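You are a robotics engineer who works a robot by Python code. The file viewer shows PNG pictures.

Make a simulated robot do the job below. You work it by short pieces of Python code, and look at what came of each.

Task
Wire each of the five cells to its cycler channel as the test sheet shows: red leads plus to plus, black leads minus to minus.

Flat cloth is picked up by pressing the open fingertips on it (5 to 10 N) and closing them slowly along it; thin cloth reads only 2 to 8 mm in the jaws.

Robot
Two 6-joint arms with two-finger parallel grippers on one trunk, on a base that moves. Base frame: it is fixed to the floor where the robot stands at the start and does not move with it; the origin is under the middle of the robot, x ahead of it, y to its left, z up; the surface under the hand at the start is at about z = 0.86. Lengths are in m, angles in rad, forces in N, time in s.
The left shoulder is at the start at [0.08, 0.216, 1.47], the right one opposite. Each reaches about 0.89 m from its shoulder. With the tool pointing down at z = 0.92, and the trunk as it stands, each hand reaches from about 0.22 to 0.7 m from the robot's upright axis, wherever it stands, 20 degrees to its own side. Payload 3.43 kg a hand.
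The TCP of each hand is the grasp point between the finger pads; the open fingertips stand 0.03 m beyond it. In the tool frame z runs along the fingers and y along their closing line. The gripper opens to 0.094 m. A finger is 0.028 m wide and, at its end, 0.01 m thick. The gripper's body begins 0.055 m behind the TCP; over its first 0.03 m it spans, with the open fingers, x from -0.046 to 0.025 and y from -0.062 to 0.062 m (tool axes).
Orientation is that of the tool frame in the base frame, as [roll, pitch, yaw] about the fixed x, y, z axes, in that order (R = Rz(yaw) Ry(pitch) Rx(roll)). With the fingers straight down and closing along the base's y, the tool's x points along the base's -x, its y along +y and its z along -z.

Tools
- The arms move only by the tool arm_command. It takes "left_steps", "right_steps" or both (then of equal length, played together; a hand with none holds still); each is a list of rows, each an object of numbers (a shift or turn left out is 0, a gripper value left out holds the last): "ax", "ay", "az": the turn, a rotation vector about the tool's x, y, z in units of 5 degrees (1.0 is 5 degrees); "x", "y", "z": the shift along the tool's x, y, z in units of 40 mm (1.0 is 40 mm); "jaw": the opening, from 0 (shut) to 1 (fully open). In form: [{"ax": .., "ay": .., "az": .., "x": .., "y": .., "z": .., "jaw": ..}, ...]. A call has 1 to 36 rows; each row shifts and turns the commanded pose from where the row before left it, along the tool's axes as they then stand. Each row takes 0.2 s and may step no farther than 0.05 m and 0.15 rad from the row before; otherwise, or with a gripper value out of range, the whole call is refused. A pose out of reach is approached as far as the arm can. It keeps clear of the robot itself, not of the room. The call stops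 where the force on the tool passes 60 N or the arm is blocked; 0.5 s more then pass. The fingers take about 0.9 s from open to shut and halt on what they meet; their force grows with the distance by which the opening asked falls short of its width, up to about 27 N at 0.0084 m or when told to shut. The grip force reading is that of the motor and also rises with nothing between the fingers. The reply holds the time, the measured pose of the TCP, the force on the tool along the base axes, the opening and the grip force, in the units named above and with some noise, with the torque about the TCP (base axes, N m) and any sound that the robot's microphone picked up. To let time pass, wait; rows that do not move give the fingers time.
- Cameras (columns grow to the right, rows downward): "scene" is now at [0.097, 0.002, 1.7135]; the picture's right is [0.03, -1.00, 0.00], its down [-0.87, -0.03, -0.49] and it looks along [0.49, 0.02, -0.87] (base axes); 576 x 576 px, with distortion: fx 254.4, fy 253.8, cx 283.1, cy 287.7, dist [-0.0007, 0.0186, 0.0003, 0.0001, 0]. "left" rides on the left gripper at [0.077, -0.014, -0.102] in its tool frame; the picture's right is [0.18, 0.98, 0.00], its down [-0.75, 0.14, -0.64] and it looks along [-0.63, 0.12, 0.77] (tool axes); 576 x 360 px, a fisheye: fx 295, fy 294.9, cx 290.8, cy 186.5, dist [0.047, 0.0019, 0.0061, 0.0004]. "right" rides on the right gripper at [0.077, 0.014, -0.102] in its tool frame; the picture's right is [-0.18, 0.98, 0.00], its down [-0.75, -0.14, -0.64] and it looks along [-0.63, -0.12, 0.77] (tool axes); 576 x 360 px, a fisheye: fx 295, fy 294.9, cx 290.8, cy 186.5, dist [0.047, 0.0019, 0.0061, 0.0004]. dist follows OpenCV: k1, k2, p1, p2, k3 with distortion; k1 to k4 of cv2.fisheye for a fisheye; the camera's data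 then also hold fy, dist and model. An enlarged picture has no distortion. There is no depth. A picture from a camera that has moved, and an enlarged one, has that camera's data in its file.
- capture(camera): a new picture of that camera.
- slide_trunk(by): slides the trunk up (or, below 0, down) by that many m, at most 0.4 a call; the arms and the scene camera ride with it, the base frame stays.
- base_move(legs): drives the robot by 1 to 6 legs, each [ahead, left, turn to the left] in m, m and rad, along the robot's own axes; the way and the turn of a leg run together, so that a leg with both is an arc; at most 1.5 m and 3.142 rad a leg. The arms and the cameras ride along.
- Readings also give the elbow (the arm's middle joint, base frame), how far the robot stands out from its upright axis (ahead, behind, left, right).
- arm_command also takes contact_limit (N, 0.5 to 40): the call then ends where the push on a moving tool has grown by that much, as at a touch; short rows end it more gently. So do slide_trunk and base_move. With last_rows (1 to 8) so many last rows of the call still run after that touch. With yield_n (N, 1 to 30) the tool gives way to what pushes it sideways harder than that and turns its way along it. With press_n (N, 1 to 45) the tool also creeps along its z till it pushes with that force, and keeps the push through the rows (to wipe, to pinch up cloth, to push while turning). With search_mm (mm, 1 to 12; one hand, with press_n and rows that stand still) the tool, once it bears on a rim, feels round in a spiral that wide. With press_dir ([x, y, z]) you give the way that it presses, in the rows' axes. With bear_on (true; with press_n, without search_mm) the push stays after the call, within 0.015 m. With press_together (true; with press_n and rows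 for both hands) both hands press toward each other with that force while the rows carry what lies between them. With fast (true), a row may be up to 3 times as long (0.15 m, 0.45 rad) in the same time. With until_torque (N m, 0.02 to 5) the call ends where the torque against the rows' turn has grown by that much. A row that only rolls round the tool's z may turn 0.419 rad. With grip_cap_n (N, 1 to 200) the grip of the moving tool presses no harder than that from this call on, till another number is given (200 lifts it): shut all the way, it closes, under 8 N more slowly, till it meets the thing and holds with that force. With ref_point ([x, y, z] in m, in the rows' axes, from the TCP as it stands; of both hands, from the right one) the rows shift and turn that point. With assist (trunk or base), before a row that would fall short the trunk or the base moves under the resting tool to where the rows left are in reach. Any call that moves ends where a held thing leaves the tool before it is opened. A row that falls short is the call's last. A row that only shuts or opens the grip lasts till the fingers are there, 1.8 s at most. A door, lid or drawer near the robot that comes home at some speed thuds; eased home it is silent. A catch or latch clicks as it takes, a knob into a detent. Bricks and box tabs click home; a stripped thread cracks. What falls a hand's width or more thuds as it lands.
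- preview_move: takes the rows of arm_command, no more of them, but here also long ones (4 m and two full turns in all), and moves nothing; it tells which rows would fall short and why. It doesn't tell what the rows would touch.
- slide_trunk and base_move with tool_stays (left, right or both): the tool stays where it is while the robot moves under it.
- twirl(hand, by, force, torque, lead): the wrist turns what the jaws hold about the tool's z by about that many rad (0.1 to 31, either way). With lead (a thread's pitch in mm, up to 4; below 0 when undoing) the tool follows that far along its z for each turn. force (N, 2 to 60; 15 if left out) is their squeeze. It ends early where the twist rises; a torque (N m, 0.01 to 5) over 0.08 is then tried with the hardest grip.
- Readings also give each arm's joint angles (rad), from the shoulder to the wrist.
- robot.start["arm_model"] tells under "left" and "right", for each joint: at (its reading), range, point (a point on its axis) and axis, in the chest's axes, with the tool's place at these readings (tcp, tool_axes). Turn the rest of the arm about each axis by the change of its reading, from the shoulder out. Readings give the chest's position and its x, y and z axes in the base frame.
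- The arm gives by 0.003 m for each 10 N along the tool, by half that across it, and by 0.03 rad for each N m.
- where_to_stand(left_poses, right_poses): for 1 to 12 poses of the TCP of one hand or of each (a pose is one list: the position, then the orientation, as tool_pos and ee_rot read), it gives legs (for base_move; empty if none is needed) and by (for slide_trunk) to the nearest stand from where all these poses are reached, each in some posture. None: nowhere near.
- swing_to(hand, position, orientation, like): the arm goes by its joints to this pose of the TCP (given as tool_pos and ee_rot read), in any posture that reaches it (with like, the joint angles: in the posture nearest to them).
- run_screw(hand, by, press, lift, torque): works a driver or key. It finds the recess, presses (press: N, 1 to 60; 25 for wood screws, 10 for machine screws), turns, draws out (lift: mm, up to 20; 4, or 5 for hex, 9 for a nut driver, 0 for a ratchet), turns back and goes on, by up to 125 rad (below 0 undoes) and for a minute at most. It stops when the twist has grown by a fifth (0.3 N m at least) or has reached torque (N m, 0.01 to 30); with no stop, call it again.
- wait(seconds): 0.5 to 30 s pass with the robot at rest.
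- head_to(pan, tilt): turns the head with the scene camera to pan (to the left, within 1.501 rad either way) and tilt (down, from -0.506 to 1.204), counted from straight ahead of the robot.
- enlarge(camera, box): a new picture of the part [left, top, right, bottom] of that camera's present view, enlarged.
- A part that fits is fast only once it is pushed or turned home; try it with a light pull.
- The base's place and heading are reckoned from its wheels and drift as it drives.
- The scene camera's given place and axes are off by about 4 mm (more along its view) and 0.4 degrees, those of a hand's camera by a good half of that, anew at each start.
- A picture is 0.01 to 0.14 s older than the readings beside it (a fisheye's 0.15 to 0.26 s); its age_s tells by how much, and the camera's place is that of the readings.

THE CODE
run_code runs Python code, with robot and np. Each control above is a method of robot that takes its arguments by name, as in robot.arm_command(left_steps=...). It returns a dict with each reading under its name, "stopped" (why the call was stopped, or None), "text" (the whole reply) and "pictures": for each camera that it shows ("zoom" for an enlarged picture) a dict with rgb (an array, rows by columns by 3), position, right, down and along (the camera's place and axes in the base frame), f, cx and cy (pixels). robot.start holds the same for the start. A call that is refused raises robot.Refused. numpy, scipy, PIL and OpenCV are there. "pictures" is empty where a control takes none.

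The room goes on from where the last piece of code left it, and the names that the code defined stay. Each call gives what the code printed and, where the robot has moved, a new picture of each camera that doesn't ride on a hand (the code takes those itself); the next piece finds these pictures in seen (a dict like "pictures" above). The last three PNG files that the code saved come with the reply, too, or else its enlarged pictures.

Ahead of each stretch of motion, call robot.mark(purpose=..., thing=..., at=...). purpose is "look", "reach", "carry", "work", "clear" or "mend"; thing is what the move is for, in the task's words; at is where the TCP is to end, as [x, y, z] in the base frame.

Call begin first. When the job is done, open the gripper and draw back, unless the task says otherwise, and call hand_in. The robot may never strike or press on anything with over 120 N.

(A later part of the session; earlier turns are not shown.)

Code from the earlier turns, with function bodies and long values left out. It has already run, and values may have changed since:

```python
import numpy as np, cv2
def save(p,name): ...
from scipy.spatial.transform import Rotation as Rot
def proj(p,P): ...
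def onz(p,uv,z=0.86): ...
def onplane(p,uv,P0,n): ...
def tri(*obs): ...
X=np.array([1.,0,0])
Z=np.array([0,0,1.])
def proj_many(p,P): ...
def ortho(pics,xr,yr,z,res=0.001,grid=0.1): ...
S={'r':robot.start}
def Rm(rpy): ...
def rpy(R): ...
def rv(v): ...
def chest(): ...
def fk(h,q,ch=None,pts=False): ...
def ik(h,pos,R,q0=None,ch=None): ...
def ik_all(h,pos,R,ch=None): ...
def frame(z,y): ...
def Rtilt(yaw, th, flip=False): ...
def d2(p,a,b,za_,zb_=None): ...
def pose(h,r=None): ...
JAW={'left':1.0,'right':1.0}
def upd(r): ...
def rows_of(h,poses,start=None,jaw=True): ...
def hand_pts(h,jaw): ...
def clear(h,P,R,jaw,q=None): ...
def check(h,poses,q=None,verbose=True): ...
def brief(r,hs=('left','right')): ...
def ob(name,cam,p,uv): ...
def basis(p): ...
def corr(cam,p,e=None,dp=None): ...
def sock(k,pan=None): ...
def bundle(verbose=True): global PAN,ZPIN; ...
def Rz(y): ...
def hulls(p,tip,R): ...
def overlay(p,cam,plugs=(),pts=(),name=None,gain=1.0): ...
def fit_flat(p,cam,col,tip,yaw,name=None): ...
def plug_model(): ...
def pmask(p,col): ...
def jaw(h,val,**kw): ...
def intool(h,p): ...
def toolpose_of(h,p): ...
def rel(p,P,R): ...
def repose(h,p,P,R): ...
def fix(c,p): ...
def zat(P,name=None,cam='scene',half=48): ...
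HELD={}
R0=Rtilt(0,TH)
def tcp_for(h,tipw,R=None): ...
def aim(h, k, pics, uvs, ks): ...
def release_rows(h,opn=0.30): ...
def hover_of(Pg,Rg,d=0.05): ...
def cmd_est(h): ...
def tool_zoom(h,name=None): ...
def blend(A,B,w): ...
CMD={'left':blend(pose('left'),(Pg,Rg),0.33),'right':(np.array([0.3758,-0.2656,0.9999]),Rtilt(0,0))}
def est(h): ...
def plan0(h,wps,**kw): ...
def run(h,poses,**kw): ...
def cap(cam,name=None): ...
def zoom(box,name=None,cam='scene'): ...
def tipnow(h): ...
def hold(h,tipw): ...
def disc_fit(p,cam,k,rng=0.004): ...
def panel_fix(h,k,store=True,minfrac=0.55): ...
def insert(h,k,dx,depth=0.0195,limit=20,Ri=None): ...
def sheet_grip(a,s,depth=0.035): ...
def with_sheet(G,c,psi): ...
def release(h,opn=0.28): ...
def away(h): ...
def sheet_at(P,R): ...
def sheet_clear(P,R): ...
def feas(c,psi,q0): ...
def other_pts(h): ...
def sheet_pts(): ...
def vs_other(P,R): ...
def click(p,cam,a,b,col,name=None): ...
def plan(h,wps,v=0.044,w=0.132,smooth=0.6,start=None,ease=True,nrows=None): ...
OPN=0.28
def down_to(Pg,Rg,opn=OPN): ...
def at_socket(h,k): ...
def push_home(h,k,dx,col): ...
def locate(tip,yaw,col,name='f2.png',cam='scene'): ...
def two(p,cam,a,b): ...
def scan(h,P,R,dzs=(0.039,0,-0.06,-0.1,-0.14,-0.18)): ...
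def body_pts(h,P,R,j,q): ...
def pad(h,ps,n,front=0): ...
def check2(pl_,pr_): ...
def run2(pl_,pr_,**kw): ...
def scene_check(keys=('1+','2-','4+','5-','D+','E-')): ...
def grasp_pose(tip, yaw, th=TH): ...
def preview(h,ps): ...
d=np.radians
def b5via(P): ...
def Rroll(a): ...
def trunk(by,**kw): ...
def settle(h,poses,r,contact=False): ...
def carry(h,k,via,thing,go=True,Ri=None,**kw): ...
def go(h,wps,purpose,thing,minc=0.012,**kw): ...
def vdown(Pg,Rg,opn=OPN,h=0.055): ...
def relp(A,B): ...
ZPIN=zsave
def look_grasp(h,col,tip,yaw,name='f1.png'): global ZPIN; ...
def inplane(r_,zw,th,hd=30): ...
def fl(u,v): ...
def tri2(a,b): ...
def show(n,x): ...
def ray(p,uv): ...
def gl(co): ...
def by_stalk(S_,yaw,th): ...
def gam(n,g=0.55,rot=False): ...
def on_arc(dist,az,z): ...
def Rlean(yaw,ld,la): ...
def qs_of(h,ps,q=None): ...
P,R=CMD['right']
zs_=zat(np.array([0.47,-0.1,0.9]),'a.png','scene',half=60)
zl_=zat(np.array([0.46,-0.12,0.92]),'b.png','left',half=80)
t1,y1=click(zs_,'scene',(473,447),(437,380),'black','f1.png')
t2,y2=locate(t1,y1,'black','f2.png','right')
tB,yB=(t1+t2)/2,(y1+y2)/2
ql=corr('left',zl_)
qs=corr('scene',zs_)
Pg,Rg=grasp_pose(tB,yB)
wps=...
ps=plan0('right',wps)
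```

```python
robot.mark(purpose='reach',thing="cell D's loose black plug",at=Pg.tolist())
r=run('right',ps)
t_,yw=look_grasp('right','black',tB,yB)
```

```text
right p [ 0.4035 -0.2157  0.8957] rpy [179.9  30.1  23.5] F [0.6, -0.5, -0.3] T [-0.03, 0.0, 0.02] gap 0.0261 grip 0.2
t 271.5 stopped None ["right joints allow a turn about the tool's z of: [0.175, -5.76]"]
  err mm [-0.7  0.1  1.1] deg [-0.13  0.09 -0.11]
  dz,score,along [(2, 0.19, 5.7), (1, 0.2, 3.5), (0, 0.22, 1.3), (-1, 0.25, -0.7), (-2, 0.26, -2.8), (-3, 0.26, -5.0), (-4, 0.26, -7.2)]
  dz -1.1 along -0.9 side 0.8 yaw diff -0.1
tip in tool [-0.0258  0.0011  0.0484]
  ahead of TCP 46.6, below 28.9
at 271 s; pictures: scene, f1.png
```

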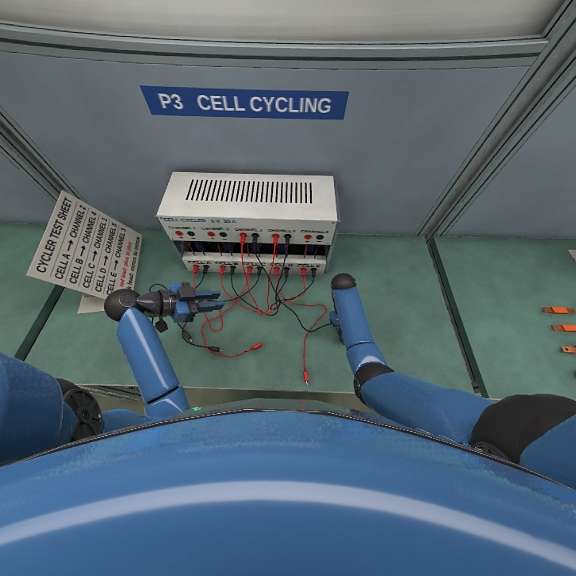

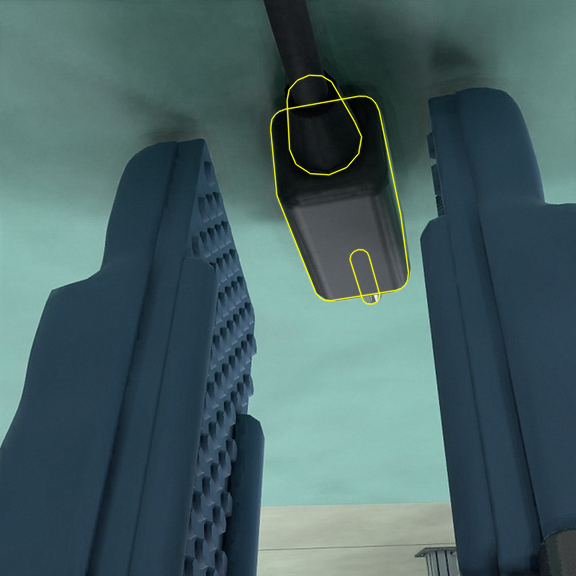

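```python
P,R=CMD['right']
r=run('right',[(P-Z*0.0015,R,0.0)]); 
r=upd(robot.arm_command(right_steps=[dict(jaw=0.0)])) if r['right_gripper_force']<20 else r
brief(r,('right',))
HELD['right']=HELD['right']+R.T@(Z*0.0015); HELD['right'][1]=0; print(HELD['right'])
via=[(Pg+Z*0.03,Rtilt(yB,d(24)),None,0.7),(Pg+np.array([0.012,-0.006,0.095]),Rtilt(d(-140),d(7))),(np.array([0.475,-0.225,1.07]),Rlean(-80,0,14)),(np.array([0.535,-0.165,1.12]),Rlean(-20,0,27))]
pre=tcp_for('right',sock('5-')-X*0.012,R0)
ps=plan0('right',via+[(pre-X*0.018+Z*0.002,R0,None,0.8),(pre,R0,None,0.45)]); check('right',ps); preview('right',ps); qs_of('right',ps)
h2=tool_zoom('right'); overlay(h2,'right',[(tipnow('right'),est('right')[1]@R0.T)],name='h2.png',gain=1.6)
```

```text
right p [ 0.4051 -0.2148  0.8933] rpy [179.9  30.3  23.5] F [0.7, -0.5, 0.9] T [-0.01, -0.01, 0.02] gap 0.0131 grip 27.1
t 272.1 stopped None ["right joints allow a turn about the tool's z of: [0.175, -5.76]"]
  err mm [ 1.1  1.  -0.1] deg [-0.14  0.18 -0.08]
right p [ 0.4051 -0.2148  0.8933] rpy [179.9  30.3  23.5] F [0.7, -0.5, 0.9] T [-0.01, -0.01, 0.02] gap 0.0131 grip 27.1
t 272.1 stopped None ["right joints allow a turn about the tool's z of: [0.175, -5.76]"]
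[-0.0265  0.      0.0471]
right 26 rows; ik err 0.0000 dq 0.18 {'table': (0.014, 0), 'cycler': (0.031, 25), 'sheet': (0.701, 25)} q [-0.25  0.31  0.    1.79 -0.12 -1.58  0.22]
every row is in reach
[ 0.404 -0.216  0.907] cam [ 0.525 -0.178  0.965] j [-0.09  1.3  -0.16 -1.92  2.8 ] 
[ 0.406 -0.217  0.931] cam [ 0.52  -0.177  1.001] j [-0.08  1.48 -0.14 -1.95  2.74] 
[ 0.409 -0.218  0.953] cam [ 0.514 -0.173  1.033] j [-0.07  1.62 -0.13 -1.95  2.64] 
[ 0.413 -0.22   0.973] cam [ 0.507 -0.17   1.064] j [-0.05  1.74 -0.11 -1.94  2.53] 
[ 0.418 -0.222  0.99 ] cam [ 0.5   -0.166  1.089] j [-0.03  1.83 -0.09 -1.93  2.41] 
[ 0.425 -0.222  1.001] cam [ 0.496 -0.158  1.103] j [-0.03  1.87 -0.09 -1.92  2.29] 
[ 0.432 -0.223  1.011] cam [ 0.491 -0.15   1.115] j [-0.03  1.9  -0.1  -1.91  2.16] 
[ 0.439 -0.223  1.021] cam [ 0.485 -0.144  1.126] j [-0.03  1.93 -0.1  -1.89  2.03] 
[ 0.446 -0.223  1.031] cam [ 0.478 -0.139  1.137] j [-0.02  1.96 -0.09 -1.88  1.91] 
[ 0.453 -0.224  1.04 ] cam [ 0.471 -0.136  1.148] j [-0.02  1.99 -0.08 -1.87  1.77] 
[ 0.46  -0.224  1.05 ] cam [ 0.463 -0.135  1.157] j [-0.    2.01 -0.06 -1.85  1.64] 
[ 0.467 -0.225  1.06 ] cam [ 0.455 -0.136  1.167] j [ 0.01  2.03 -0.03 -1.84  1.51] 
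[ 0.475 -0.223  1.069] cam [ 0.448 -0.136  1.174] j [ 0.02  2.04 -0.01 -1.83  1.38] 
[ 0.482 -0.218  1.076] cam [ 0.442 -0.131  1.178] j [ 0.    2.05 -0.01 -1.82  1.27] 
[ 0.489 -0.211  1.082] cam [ 0.437 -0.125  1.179] j [-0.02  2.05 -0.03 -1.81  1.17] 
[ 0.496 -0.204  1.088] cam [ 0.431 -0.121  1.18 ] j [-0.05  2.05 -0.04 -1.8   1.06] 
[ 0.504 -0.196  1.094] cam [ 0.427 -0.118  1.18 ] j [-0.07  2.06 -0.06 -1.78  0.95] 
[ 0.511 -0.189  1.1  ] cam [ 0.423 -0.117  1.181] j [-0.09  2.06 -0.06 -1.76  0.84] 
[ 0.519 -0.181  1.106] cam [ 0.42  -0.117  1.182] j [-0.11  2.06 -0.07 -1.75  0.72] 
[ 0.526 -0.174  1.112] cam [ 0.418 -0.119  1.183] j [-0.12  2.05 -0.07 -1.73  0.61] 
[ 0.535 -0.165  1.118] cam [ 0.42  -0.12   1.183] j [-0.14  2.04 -0.07 -1.71  0.5 ] 
[ 0.548 -0.151  1.121] cam [ 0.428 -0.115  1.182] j [-0.17  2.01 -0.08 -1.69  0.41] 
[ 0.564 -0.134  1.122] cam [ 0.44  -0.106  1.18 ] j [-0.21  1.95 -0.1  -1.66  0.34] 
[ 0.581 -0.117  1.124] cam [ 0.454 -0.097  1.178] j [-0.24  1.89 -0.12 -1.63  0.27] 
[ 0.599 -0.107  1.123] cam [ 0.471 -0.092  1.176] j [-0.25  1.82 -0.13 -1.6   0.23] 
[ 0.609 -0.106  1.123] cam [ 0.48  -0.092  1.175] j [-0.25  1.79 -0.12 -1.58  0.22]
at 272 s; pictures: scene, h2.png
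```

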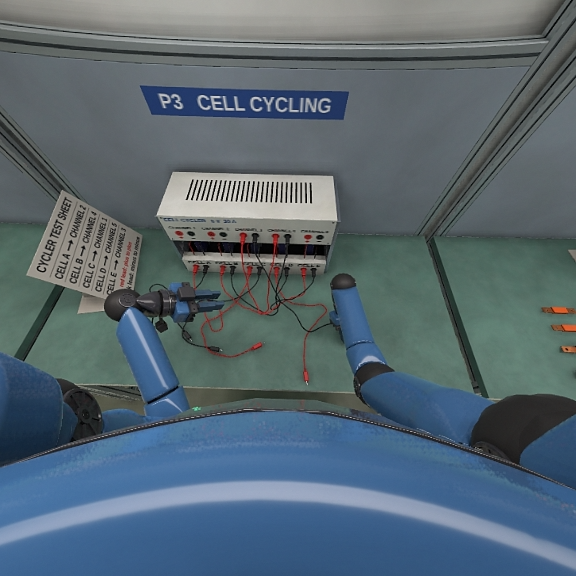

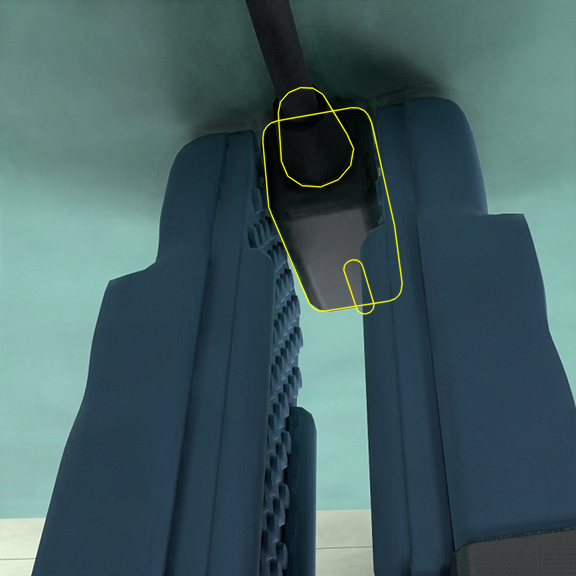

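```python
dx=carry('right','5-',via,"cell D's black lead plug to channel 5 minus")
```

```text
right 26 rows; ik err 0.0000 dq 0.18 {'table': (0.014, 0), 'cycler': (0.031, 25), 'sheet': (0.701, 25)} q [-0.25  0.31  0.    1.79 -0.12 -1.58  0.22]
every row is in reach
right p [ 0.6093 -0.1063  1.1226] rpy [ 180.    29.9 -180. ] F [-0.2, 0.2, 0.3] T [0.03, 0.02, 0.02] gap 0.013 grip 26.9
t 277.9 stopped None ["right joints allow a turn about the tool's z of: [2.793, -3.142]"]
  err mm [ 0.7 -0.6  0.1] deg [0.03 0.15 0.05]
   4+ [2.26 0.31] seen 0.76
   4- [1.27 0.22] seen 0.72
   5+ [0.44 0.2 ] seen 1.00
   5- [-0.24  0.29] seen 0.25
  tool is off by mm [ 2.19 -0.16 -1.17]
  tip-sock mm [-9.5 -0.5 -1.2]
at 278 s; pictures: scene, h1.png, h2.png
```

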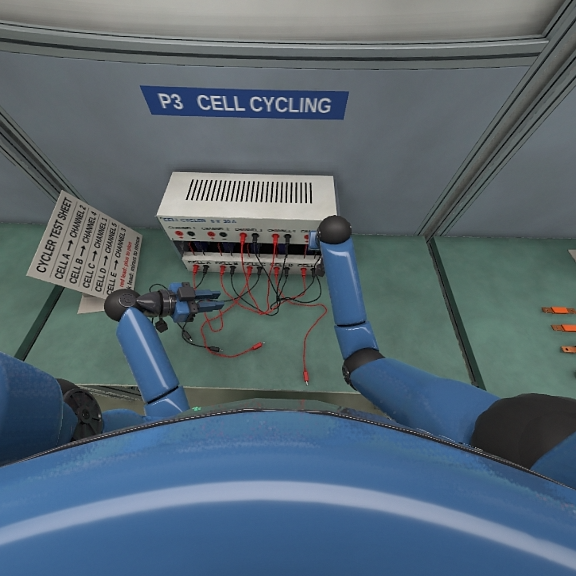

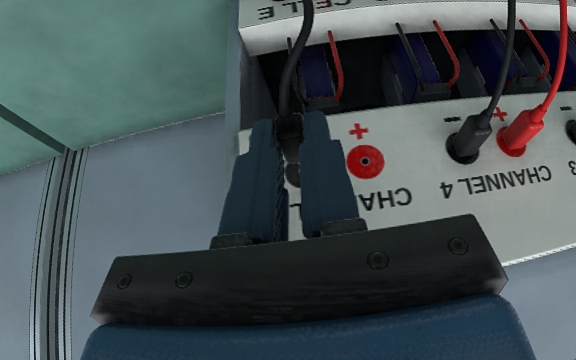

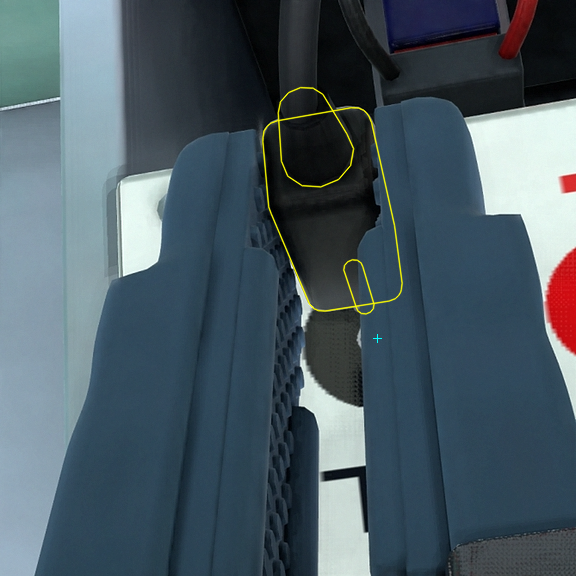

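```python
ok=push_home('right','5-',np.array([1.3,-0.15,-0.8])*1e-3,'black')
zs_=zoom([270,270,390,390],'a.png'); gam('a.png',0.8)
```

```text
right p [ 0.6338 -0.1058  1.1225] rpy [-179.9   29.2  179.8] F [-9.2, -0.4, 0.6] T [-0.08, 0.19, -0.02] gap 0.013 grip 26.4
t 279.6 stopped None ["right joints allow a turn about the tool's z of: [2.793, -3.142]", 'heard: snap']
  err mm [-5.9 -0.4 -0.9] deg [-0.09  0.74 -0.26]
  tip-sock mm [12.8 -0.3 -0.7]
released: F [0.0, -0.3, 1.3] gap 0.0268 off [-1.  -0.2 -0.4] []
at 281 s; pictures: scene, h3.png, a.png
```

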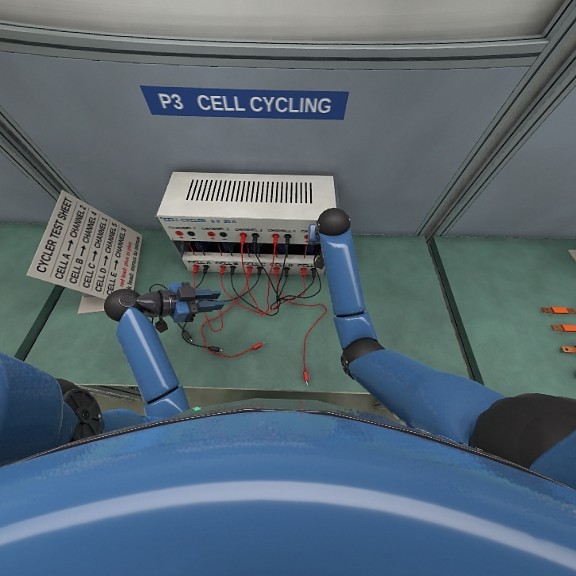

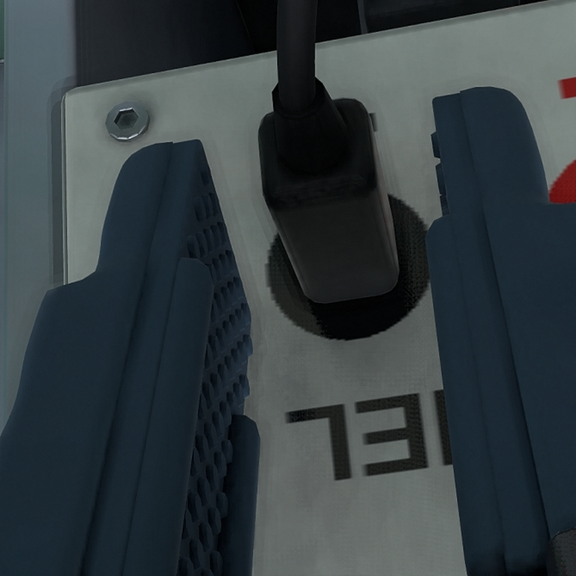

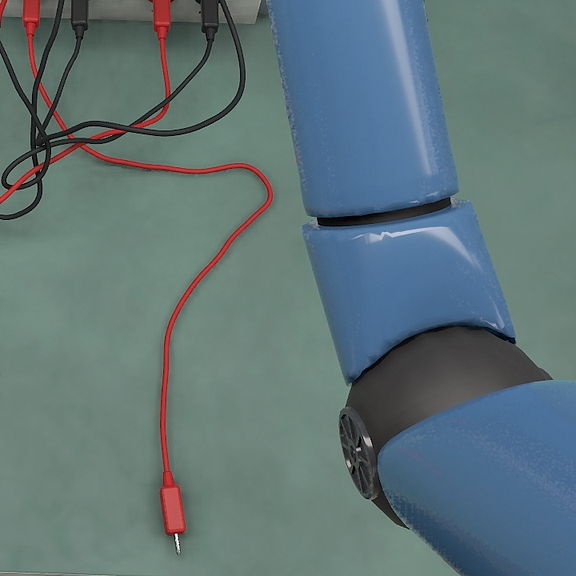

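```python
tR,yR=click(zs_,'scene',(178,553),(168,470),'red','f1.png'); yR%=2*np.pi
Pg,Rg=grasp_pose(tR,yR); print(Pg,scan('right',Pg,Rg,(0.039,)))
wps=away('right')+[(np.array([0.51,-0.105,1.15]),Rlean(25,15,24)),(np.array([0.39,-0.09,1.06]),Rlean(100,25,9)),(Pg+np.array([0.012,0,0.08]),Rtilt(yR-d(15),d(8)),OPN),(Pg+Z*0.03,Rtilt(yR,d(24)),OPN,0.7),(Pg+Z*0.012,Rg,OPN,0.6),(Pg,Rg,OPN,0.35)]
ps=plan0('right',wps); check('right',ps); preview('right',ps); qs_of('right',ps); check2([(CMD['left'][0],CMD['left'][1],JAW['left'])]*len(ps),ps)
```

```text
fit scene tip [ 0.2325 -0.0769  0.8674] yaw -171.6 score 0.46
[ 0.2781 -0.0702  0.8946] ['1.48/-1.95/-2.8']
right 32 rows; ik err 0.0000 dq 0.13 {'table': (0.002, 31), 'cycler': (0.019, 0), 'sheet': (0.617, 31)} q [-0.49 -0.03  0.    1.49  0.18 -1.95 -2.77]
every row is in reach
[ 0.621 -0.105  1.14 ] cam [ 0.492 -0.092  1.193] j [-0.25  1.77 -0.12 -1.62  0.21] 
[ 0.594 -0.105  1.164] cam [ 0.465 -0.095  1.218] j [-0.26  1.9  -0.12 -1.73  0.17] 
[ 0.569 -0.105  1.166] cam [ 0.441 -0.106  1.222] j [-0.26  1.99 -0.08 -1.79  0.08] 
[ 0.543 -0.105  1.159] cam [ 0.418 -0.121  1.219] j [-0.25  2.05 -0.04 -1.83 -0.04] 
[ 0.519 -0.105  1.152] cam [ 0.398 -0.134  1.216] j [-0.25  2.1  -0.01 -1.86 -0.15] 
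[ 0.502 -0.104  1.143] cam [ 0.387 -0.146  1.211] j [-0.25  2.13  0.02 -1.88 -0.27] 
[ 0.489 -0.102  1.134] cam [ 0.381 -0.156  1.205] j [-0.26  2.14  0.03 -1.88 -0.39] 
[ 0.478 -0.101  1.126] cam [ 0.377 -0.164  1.2  ] j [-0.26  2.15  0.04 -1.89 -0.51] 
[ 0.466 -0.099  1.117] cam [ 0.375 -0.172  1.194] j [-0.27  2.16  0.05 -1.89 -0.63] 
[ 0.454 -0.098  1.108] cam [ 0.373 -0.178  1.189] j [-0.28  2.16  0.06 -1.9  -0.75] 
[ 0.442 -0.096  1.099] cam [ 0.373 -0.183  1.184] j [-0.29  2.16  0.05 -1.91 -0.87] 
[ 0.43  -0.095  1.09 ] cam [ 0.373 -0.186  1.18 ] j [-0.31  2.16  0.05 -1.91 -0.98] 
[ 0.418 -0.094  1.081] cam [ 0.373 -0.187  1.175] j [-0.33  2.16  0.04 -1.91 -1.1 ] 
[ 0.406 -0.092  1.072] cam [ 0.374 -0.187  1.17 ] j [-0.35  2.16  0.03 -1.92 -1.21] 
[ 0.394 -0.09   1.063] cam [ 0.376 -0.185  1.165] j [-0.37  2.16  0.02 -1.92 -1.32] 
[ 0.383 -0.089  1.054] cam [ 0.379 -0.183  1.158] j [-0.38  2.15  0.03 -1.91 -1.44] 
[ 0.373 -0.087  1.046] cam [ 0.382 -0.18   1.15 ] j [-0.39  2.15  0.04 -1.91 -1.55] 
[ 0.363 -0.085  1.037] cam [ 0.386 -0.175  1.141] j [-0.4   2.14  0.06 -1.91 -1.67] 
[ 0.353 -0.083  1.028] cam [ 0.39  -0.169  1.132] j [-0.41  2.12  0.08 -1.9  -1.78] 
[ 0.343 -0.081  1.02 ] cam [ 0.392 -0.161  1.123] j [-0.42  2.11  0.09 -1.9  -1.9 ] 
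[ 0.333 -0.079  1.011] cam [ 0.394 -0.151  1.114] j [-0.44  2.09  0.09 -1.9  -2.01] 
[ 0.323 -0.077  1.003] cam [ 0.395 -0.14   1.104] j [-0.46  2.07  0.1  -1.9  -2.12] 
[ 0.313 -0.075  0.994] cam [ 0.394 -0.127  1.095] j [-0.48  2.05  0.1  -1.9  -2.23] 
[ 0.303 -0.073  0.985] cam [ 0.392 -0.114  1.084] j [-0.5   2.03  0.1  -1.9  -2.33] 
[ 0.294 -0.071  0.976] cam [ 0.39  -0.101  1.073] j [-0.53  2.01  0.1  -1.9  -2.43] 
[ 0.288 -0.07   0.966] cam [ 0.391 -0.091  1.057] j [-0.53  1.95  0.11 -1.92 -2.51] 
[ 0.285 -0.07   0.953] cam [ 0.395 -0.084  1.038] j [-0.52  1.88  0.13 -1.94 -2.58] 
[ 0.282 -0.07   0.941] cam [ 0.398 -0.077  1.018] j [-0.52  1.8   0.15 -1.96 -2.65] 
[ 0.279 -0.07   0.929] cam [ 0.401 -0.07   0.998] j [-0.51  1.72  0.16 -1.98 -2.71] 
[ 0.278 -0.07   0.916] cam [ 0.404 -0.066  0.977] j [-0.5   1.62  0.17 -1.99 -2.75] 
[ 0.278 -0.07   0.902] cam [ 0.407 -0.065  0.956] j [-0.5   1.53  0.18 -1.97 -2.76] 
[ 0.278 -0.07   0.895] cam [ 0.407 -0.065  0.947] j [-0.49  1.49  0.18 -1.95 -2.77] 
arm to arm min 0.177 at 31
at 281 s; pictures: scene, f1.png
```

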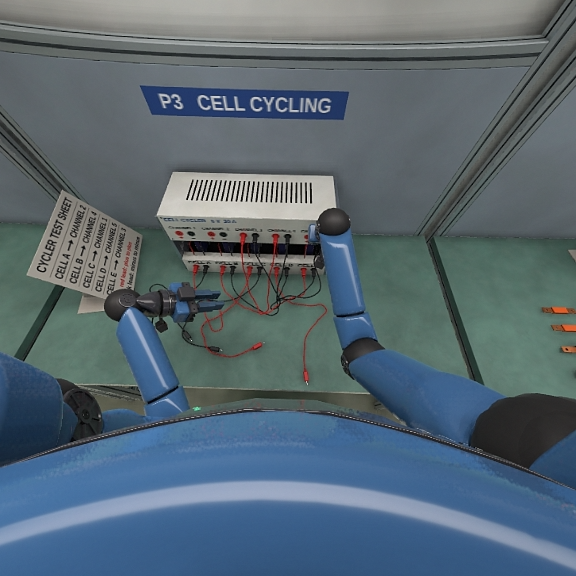

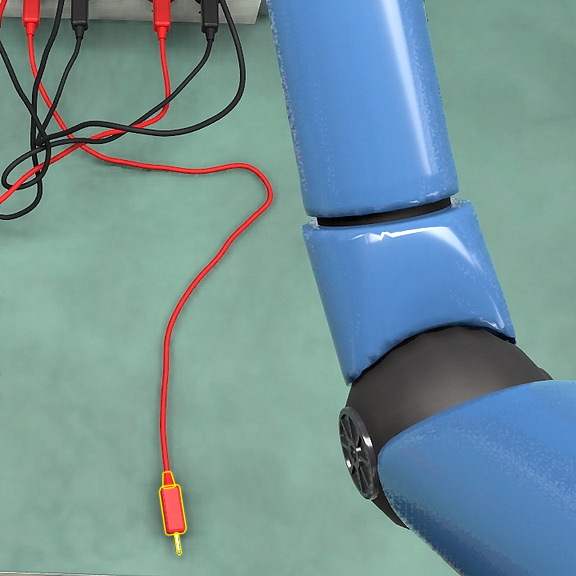

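```python
Pg=Pg-Z*0.0008; wps[-1]=(Pg,Rg,OPN,0.35)
r=go('right',wps,'reach',"cell D's free red plug")
t_,yw=look_grasp('right','red',tR,yR)
```

```text
right 32 rows; ik err 0.0000 dq 0.13 {'table': (0.001, 31), 'cycler': (0.019, 0), 'sheet': (0.616, 31)} q [-0.49 -0.03  0.    1.49  0.18 -1.95 -2.77]
every row is in reach
right p [ 0.2788 -0.0695  0.8938] rpy [180.   29.9   8.3] F [-0.5, 0.3, 1.3] T [0.03, 0.01, 0.0] gap 0.0268 grip 0.0
t 287.4 stopped None ["right joints allow a turn about the tool's z of: [5.76, -0.175]"]
  err mm [ 0.7  0.7 -0. ] deg [-0.02 -0.09 -0.04]
  dz,score,along [(2, 0.37, 4.7), (1, 0.4, 2.9), (0, 0.39, 1.3), (-1, 0.35, -0.4), (-2, 0.3, -1.4), (-3, 0.28, -2.8), (-4, 0.26, -4.2)]
  dz 0.3 along 1.7 side 0.7 yaw diff -360.9
tip in tool [-0.0258  0.001   0.045 ]
  ahead of TCP 44.8, below 26.1
at 287 s; pictures: scene, f1.png
```

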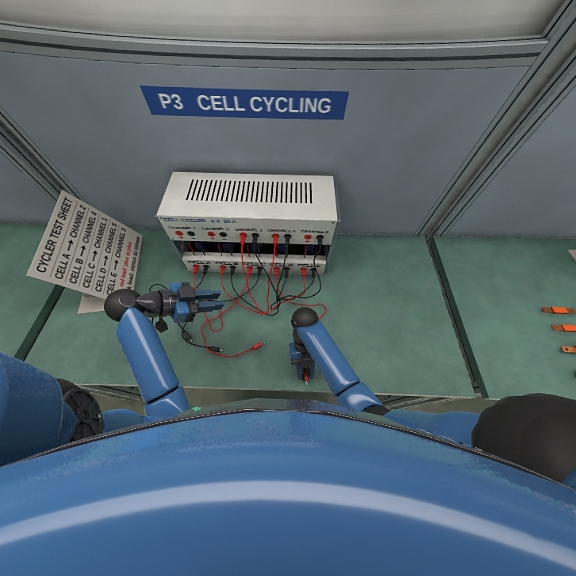

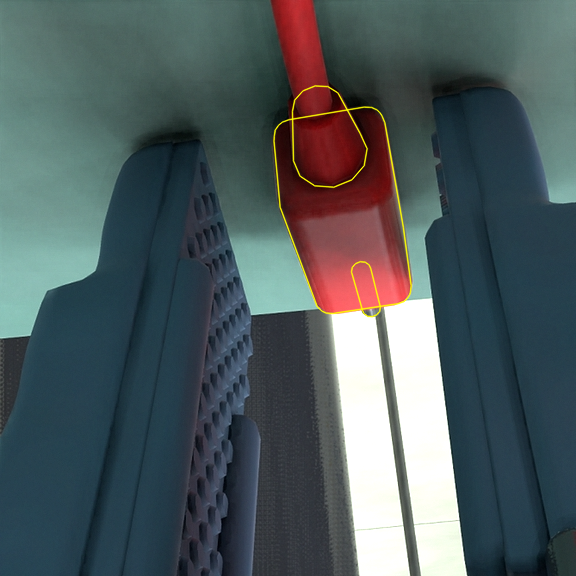

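```python
r=jaw('right',0)
via=[(Pg+Z*0.03,Rtilt(yR,d(23)),None,0.7),(Pg+np.array([0.014,0,0.085]),Rtilt(yR-d(17),d(7))),(np.array([0.39,-0.085,1.06]),Rlean(100,25,9)),(np.array([0.51,-0.075,1.13]),Rlean(22,15,25))]
if r['right_finger_gap']>0.011:
    dx=carry('right','5+',via,"cell D's red lead plug to channel 5 plus")
```

```text
right p [ 0.2789 -0.0694  0.8939] rpy [180.   29.9   8.3] F [0.8, 0.8, 0.9] T [0.0, 0.01, -0.02] gap 0.0133 grip 27.1
t 288.1 stopped None ["right joints allow a turn about the tool's z of: [5.76, -0.175]"]
right 30 rows; ik err 0.0000 dq 0.14 {'table': (0.012, 0), 'cycler': (0.03, 29), 'sheet': (0.621, 0)} q [-0.34  0.34  0.    1.73 -0.17 -1.58  0.29]
every row is in reach
right p [ 0.6106 -0.0657  1.12  ] rpy [179.9  29.9 180. ] F [0.2, 0.1, -0.4] T [-0.01, -0.01, -0.01] gap 0.0132 grip 26.8
t 294.6 stopped None ["right joints allow a turn about the tool's z of: [2.618, -3.316]"]
  err mm [ 0.2 -0.  -1.1] deg [0.08 0.15 0.01]
   3- [1.8  0.87] seen 0.76
   4+ [1.23 0.83] seen 0.74
   4- [0.79 0.82] seen 0.71
   5+ [0.12 0.89] seen 0.32
   5- [-0.5  -0.36] seen 0.10
  tool is off by mm [ 0.97 -0.7  -1.24]
  tip-sock mm [-10.9  -0.7  -2. ]
at 295 s; pictures: scene, h1.png, h2.png
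```

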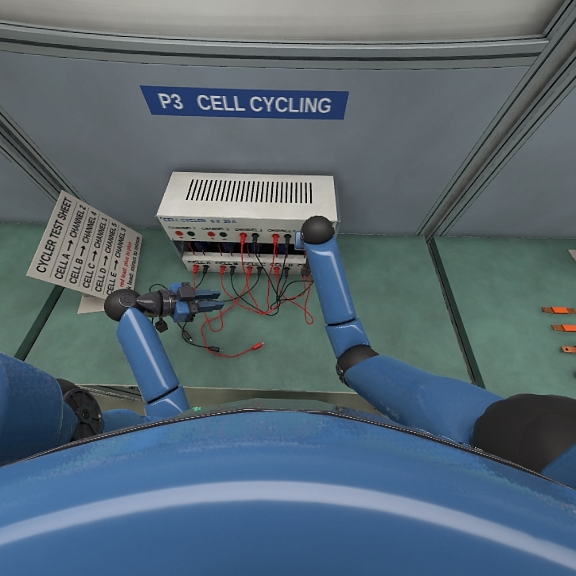

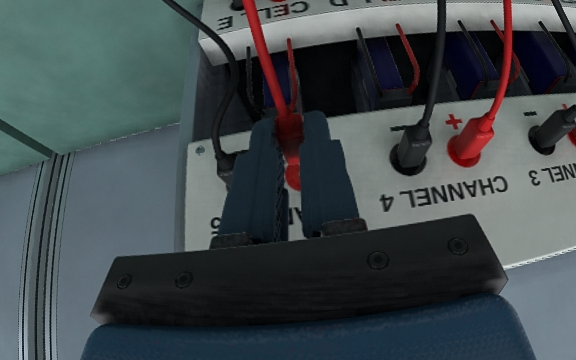

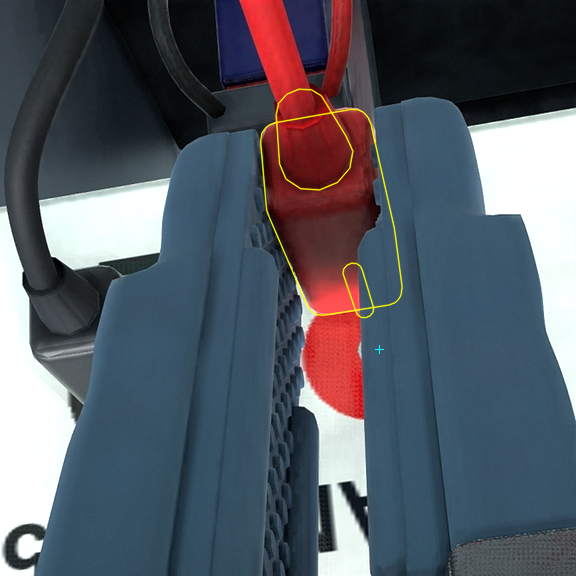

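```python
ok=push_home('right','5+',np.array([0.8,-0.5,-1.1])*1e-3,'red')
zs_=zoom([150,255,290,395],'a.png'); gam('a.png',0.8)
```

```text
right p [ 0.6372 -0.0655  1.1212] rpy [-179.7   29.2  180. ] F [-11.4, -1.4, -1.2] T [-0.05, 0.31, -0.05] gap 0.0132 grip 26.7
t 296.4 stopped None ["right joints allow a turn about the tool's z of: [2.618, -3.142]", 'heard: snap']
  err mm [-4.8 -0.3 -1.5] deg [-0.25  0.74 -0.17]
  tip-sock mm [14.5 -0.1 -0.6]
released: F [0.6, -0.8, -0.1] gap 0.0256 off [ 0.   0.6 -0.6] []
at 297 s; pictures: scene, h3.png, a.png
```

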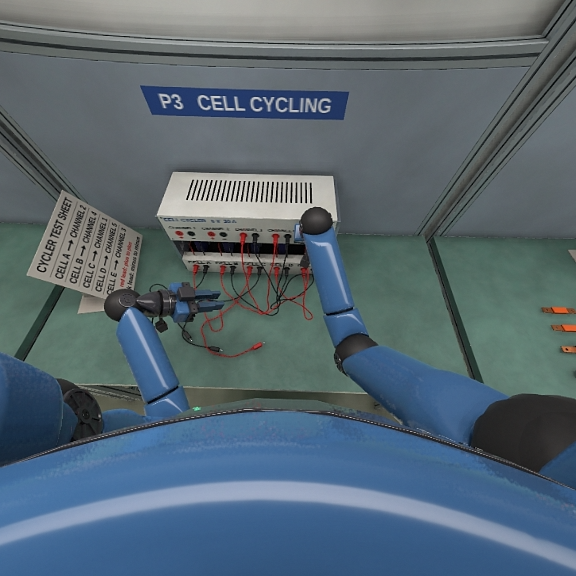

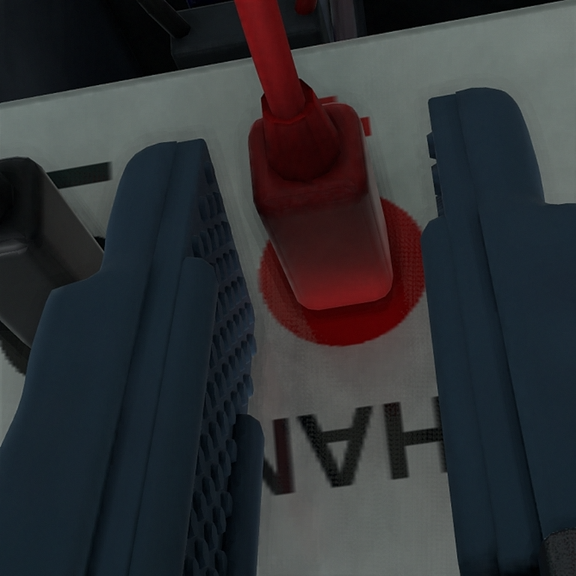

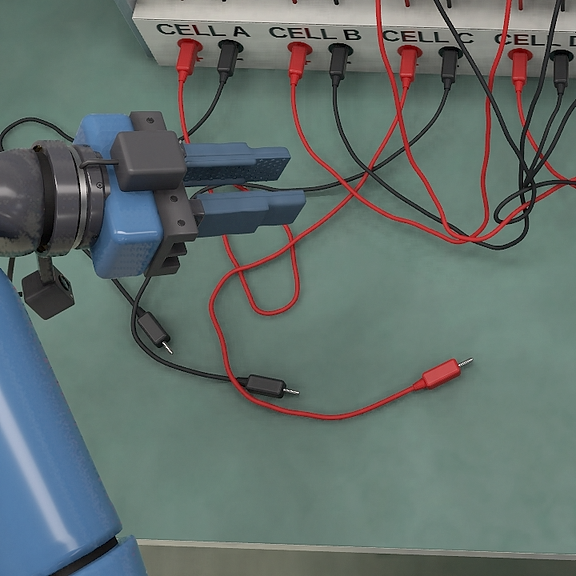

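```python
P,R=CMD['right']
wr=away('right')+[(np.array([0.50,-0.20,1.16]),Rtilt(d(5),d(38))),(np.array([0.40,-0.42,1.12]),Rtilt(d(15),d(50)))]
psr=plan0('right',wr); check('right',psr); preview('right',psr)
t0,y0=np.array([0.555,0.44,ZPIN]),d(85); Pg,Rg=grasp_pose(t0,y0); print(Pg,scan('left',Pg,Rg,(0.039,)))
wl=[(np.array([0.46,0.30,1.08]),Rlean(5,5,32)),(np.array([0.535,0.41,1.01]),Rtilt(d(80),d(16)))]
psl=plan0('left',wl); check('left',psl); preview('left',psl); qs_of('left',psl)
```

```text
right 12 rows; ik err 0.0000 dq 0.19 {'table': (0.23, 11), 'cycler': (0.017, 0), 'sheet': (0.674, 0)} q [ 0.97 -0.11  0.    2.14  0.81 -1.63 -1.01]
every row is in reach
[0.551  0.3942 0.8946] ['0.94/-1.23/1.5']
left 21 rows; ik err 0.0000 dq 0.14 {'table': (0.117, 20), 'cycler': (0.066, 20), 'sheet': (0.195, 20)} q [ 0.3   0.32  0.    1.47 -0.25 -1.65  1.06]
every row is in reach
[0.413 0.214 1.114] cam [0.332 0.328 1.108] j [ 0.52  2.11  1.   -1.81 -1.24] 
[0.418 0.224 1.11 ] cam [0.324 0.327 1.11 ] j [ 0.52  2.14  0.93 -1.75 -1.15] 
[0.423 0.233 1.107] cam [0.317 0.324 1.113] j [ 0.52  2.17  0.86 -1.69 -1.06] 
[0.428 0.242 1.103] cam [0.313 0.32  1.115] j [ 0.5   2.19  0.78 -1.63 -0.96] 
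[0.433 0.251 1.099] cam [0.31  0.314 1.118] j [ 0.47  2.21  0.68 -1.57 -0.85] 
[0.438 0.261 1.096] cam [0.309 0.307 1.12 ] j [ 0.44  2.22  0.58 -1.53 -0.73] 
[0.444 0.27  1.092] cam [0.311 0.3   1.123] j [ 0.4   2.23  0.47 -1.49 -0.6 ] 
[0.449 0.279 1.088] cam [0.314 0.292 1.125] j [ 0.36  2.23  0.36 -1.47 -0.47] 
[0.454 0.289 1.085] cam [0.321 0.284 1.127] j [ 0.32  2.22  0.24 -1.47 -0.33] 
[0.459 0.298 1.08 ] cam [0.329 0.277 1.127] j [ 0.28  2.19  0.13 -1.48 -0.19] 
[0.466 0.308 1.075] cam [0.341 0.272 1.126] j [ 0.26  2.16  0.05 -1.49 -0.07] 
[0.473 0.319 1.068] cam [0.355 0.268 1.122] j [ 0.25  2.11 -0.   -1.5   0.06] 
[0.48  0.329 1.061] cam [0.37  0.265 1.119] j [ 0.25  2.06 -0.06 -1.51  0.19] 
[0.487 0.34  1.054] cam [0.388 0.264 1.116] j [ 0.25  2.   -0.1  -1.53  0.31] 
[0.495 0.351 1.048] cam [0.407 0.264 1.113] j [ 0.25  1.94 -0.14 -1.55  0.43] 
[0.502 0.362 1.041] cam [0.427 0.266 1.109] j [ 0.25  1.87 -0.17 -1.58  0.54] 
[0.509 0.372 1.034] cam [0.449 0.269 1.106] j [ 0.26  1.79 -0.2  -1.6   0.66] 
[0.517 0.383 1.027] cam [0.471 0.275 1.102] j [ 0.27  1.71 -0.22 -1.62  0.77] 
[0.524 0.394 1.02 ] cam [0.494 0.282 1.099] j [ 0.28  1.62 -0.24 -1.64  0.89] 
[0.531 0.405 1.013] cam [0.518 0.292 1.095] j [ 0.29  1.52 -0.25 -1.65  1.  ] 
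[0.535 0.41  1.01 ] cam [0.529 0.297 1.092] j [ 0.3   1.47 -0.25 -1.65  1.06]
at 297 s; pictures: scene
```

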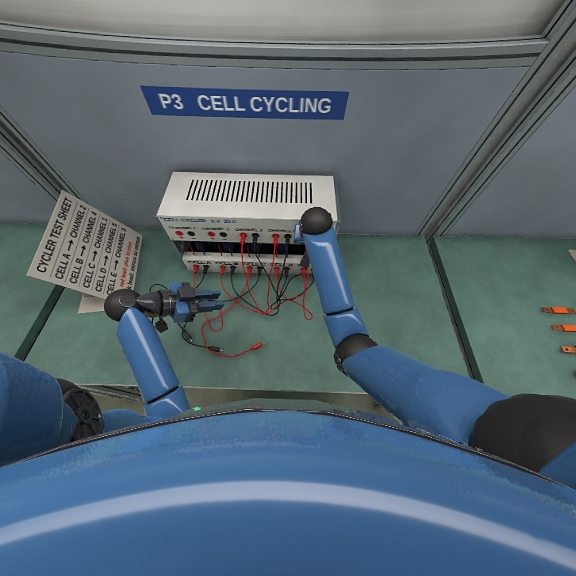

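```python
wr=away('right')+[(np.array([0.50,-0.20,1.16]),Rlean(12,0,34)),(np.array([0.41,-0.42,1.11]),Rtilt(d(40),d(42)))]
psr=plan0('right',wr,v=0.032); e1,_,_=check('right',psr)
n=max(len(psr),len(psl)); a_,b_=pad('left',psl,n),pad('right',psr,n); m=check2(a_,b_)
if e1<1e-3 and preview('right',psr) and m>0.05:
    robot.mark(purpose='reach',thing="cell A's free red plug",at=Pg.tolist())
    r=run2(a_,b_)
    cap('left','l.png'); zl_=zat(np.array([0.555,0.40,ZPIN]),'b.png','left',half=90); gam('b.png',0.8)
    zs_=zoom([150,255,290,395],'a.png'); gam('a.png',0.8)
```

```text
right 16 rows; ik err 0.0000 dq 0.16 {'table': (0.218, 15), 'cycler': (0.014, 0), 'sheet': (0.672, 0)} q [ 0.91  0.09  0.    1.95  0.8  -1.94 -1.27]
arm to arm min 0.230 at 0
every row is in reach
left p [0.5353 0.4102 1.0102] rpy [-179.9   15.8  -99.8] F [0.1, -0.1, 0.3] T [0.01, -0.01, -0.01] gap 0.0258 grip 0.1
right p [ 0.4094 -0.4193  1.1098] rpy [-179.7   42.1 -139.7] F [0.0, 0.3, 0.9] T [0.03, 0.01, -0.01] gap 0.0256 grip 0.1
t 302.0 stopped None ["left joints allow a turn about the tool's z of: [4.014, -1.92]", "right joints allow a turn about the tool's z of: [4.189, -1.745]"]
  err mm [0.3 0.2 0.2] deg [-0.26 -0.04  0.22]
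  err mm [-0.6  0.7 -0.2] deg [-0.15 -0.2   0.04]
at 302 s; pictures: scene, l.png, b.png, a.png
```

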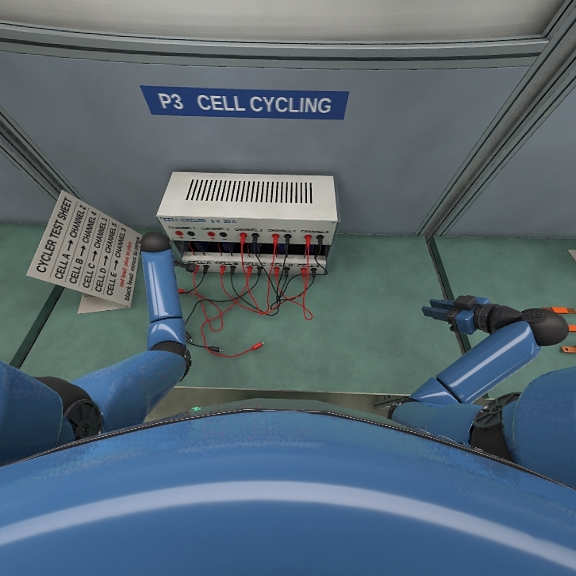

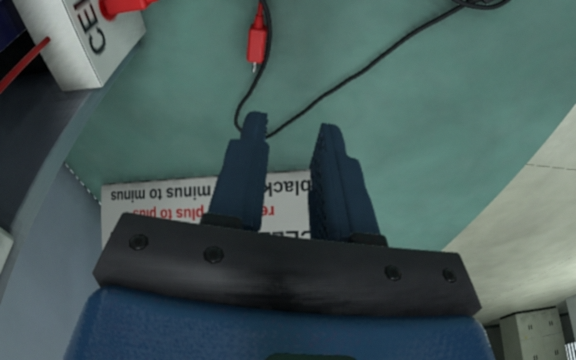

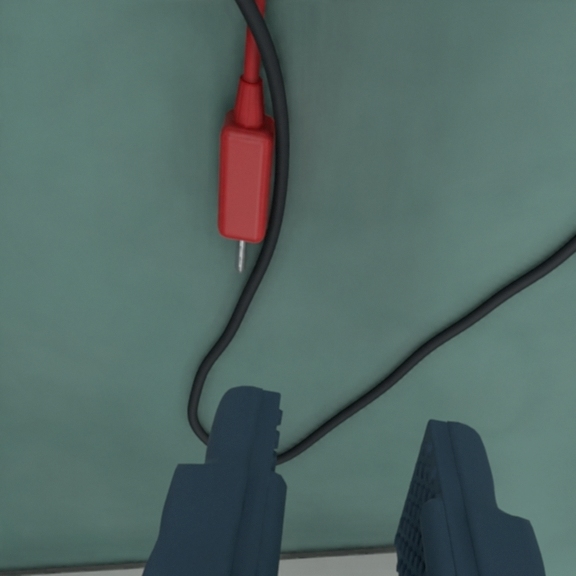

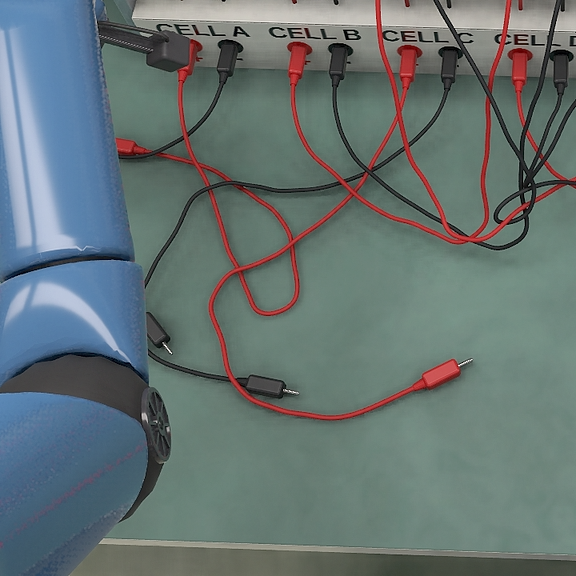

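```python
t1,y1=click(zl_,'left',(241,271),(250,78),'red','f1.png')
zl2=zat(t1-Rz(y1)[:,0]*0.04,'b.png','left',half=48); gam('b.png',0.7)
zs2=zat(t1-Rz(y1)[:,0]*0.06,'a.png','scene',half=24); gam('a.png',0.7)
zr2=zat(t1-Rz(y1)[:,0]*0.04,'c.png','right',half=30); gam('c.png',0.7)
```

```text
fit left tip [0.5744 0.4523 0.8674] yaw 81.7 score 0.38
at 302 s; pictures: b.png, a.png, c.png
```

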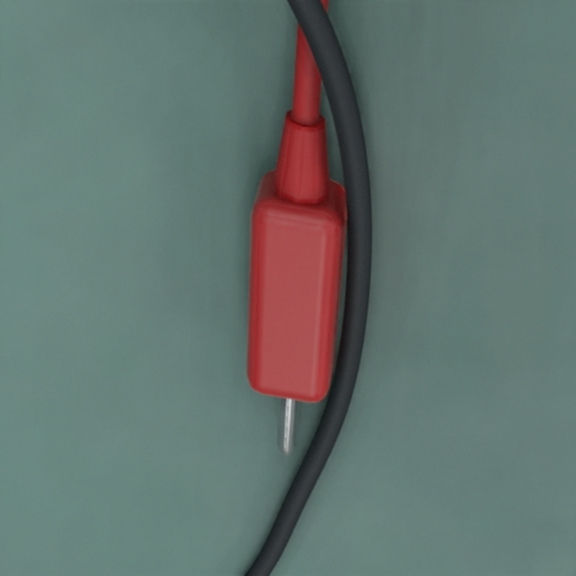

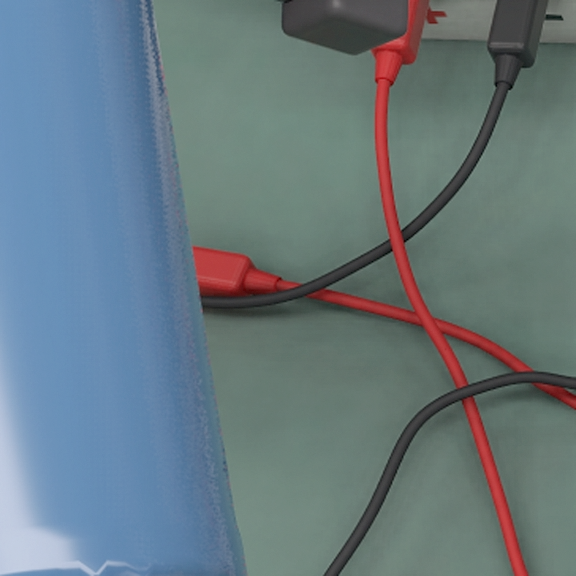

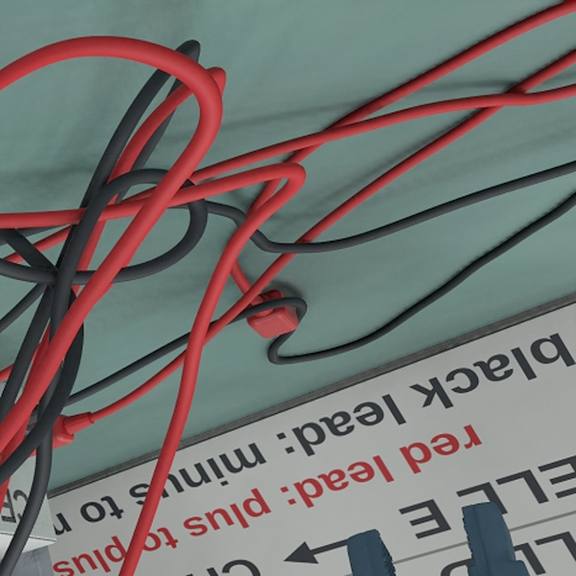

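```python
import io,contextlib
tl,yl=fit_flat(zl2,'left','red',t1,y1,'f1.png')
ql=corr('left',zl2); qs=corr('scene',zs2); qr=corr('right',zr2)
f_=Rz(yl)[:,0]; l_=Rz(yl)[:,1]
rel_l=onz(ql,(307,118),ZPIN); rel_s=onz(qs,(280,285),ZPIN); off=rel_l-rel_s; print(rel_l,rel_s,(tl-rel_l)@f_)
qs2=dict(qs); qs2['position']=qs['position']+off
sc=[(203,302),(222,302),(240,301),(260,299),(280,296),(310,287),(350,268),(390,245)]
for uv in [(305,5),(330,55),(348,110),(357,170),(359,220),(357,270),(353,320)]:
    best=None
    for i in range(len(sc)-1):
        for t in np.linspace(0,1,11):
            P_,m_=tri((ql,uv),(qs2,np.array(sc[i])*(1-t)+np.array(sc[i+1])*t))
            if best is None or m_[0]<best[1]: best=(P_,m_[0])
    P_=best[0]; print(uv,'behind tip %.1f side %.1f height %.1f miss %.1f'%((tl-P_)@f_*1e3,(P_-tl)@l_*1e3,(P_[2]-0.86)*1e3,best[1]*1e3))
```

```text
fit left tip [0.5746 0.4522 0.8674] yaw 81.4 score 0.45
[0.5659 0.3971 0.8674] [0.5666 0.3975 0.8674] 0.055739752996427167
(305, 5) behind tip 72.7 side -0.0 height 14.9 miss 0.1
(330, 55) behind tip 67.6 side 3.6 height 14.7 miss 0.2
(348, 110) behind tip 60.0 side 6.6 height 12.5 miss 0.1
(357, 170) behind tip 51.7 side 8.4 height 10.9 miss 0.1
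(359, 220) behind tip 43.1 side 9.3 height 8.1 miss 0.1
(357, 270) behind tip 33.7 side 9.5 height 4.9 miss 0.1
(353, 320) behind tip 29.6 side 9.9 height 6.7 miss 2.9
at 302 s; pictures: f1.png
```

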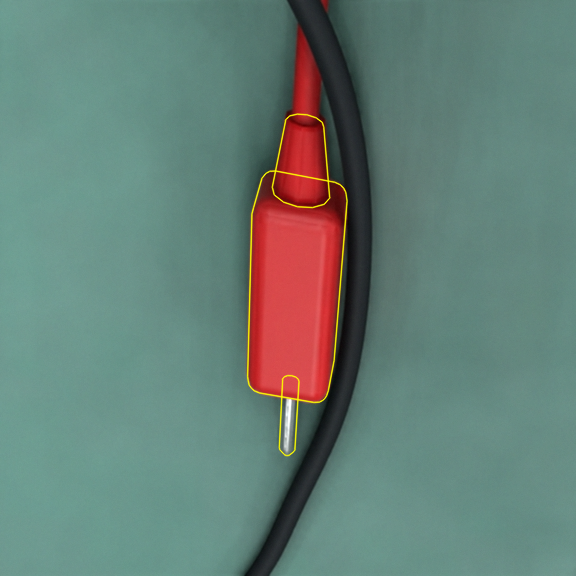

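```python
tA,yA=tl,yl
Pg,Rg=grasp_pose(tA,yA); Pg=Pg+Rz(yA)[:,0]*0.001
Ph=Pg+Z*0.0115
wps=[(Ph+Z*0.045,Rtilt(yA,d(27)),0.24),(Ph+Z*0.015,Rg,0.24,0.7),(Ph,Rg,0.24,0.35)]
r=go('left',wps,'reach',"cell A's free red plug")
t_,yw=look_grasp('left','red',tA,yA)
```

```text
left 5 rows; ik err 0.0000 dq 0.17 {'table': (0.013, 4), 'cycler': (0.036, 4), 'sheet': (0.161, 4)} q [ 0.19  0.41  0.    0.93 -0.53 -1.21  1.39]
every row is in reach
left p [0.5693 0.408  0.907 ] rpy [180.   30.  -98.4] F [-0.3, 0.3, -0.9] T [0.03, -0.04, 0.0] gap 0.0226 grip 0.2
t 303.3 stopped None ["left joints allow a turn about the tool's z of: [4.363, -1.571]"]
  err mm [1.4 0.3 0.9] deg [0.03 0.03 0.25]
  dz,score,along [(2, 0.4, 1.8), (1, 0.4, 0.3), (0, 0.38, -1.2), (-1, 0.35, -2.6), (-2, 0.32, -3.6), (-3, 0.3, -4.7), (-4, 0.28, -6.0)]
  dz 1.0 along 0.2 side -2.4 yaw diff -0.3
tip in tool [-0.0194 -0.0017  0.0554]
  ahead of TCP 44.5, below 38.3
at 303 s; pictures: scene, f1.png
```

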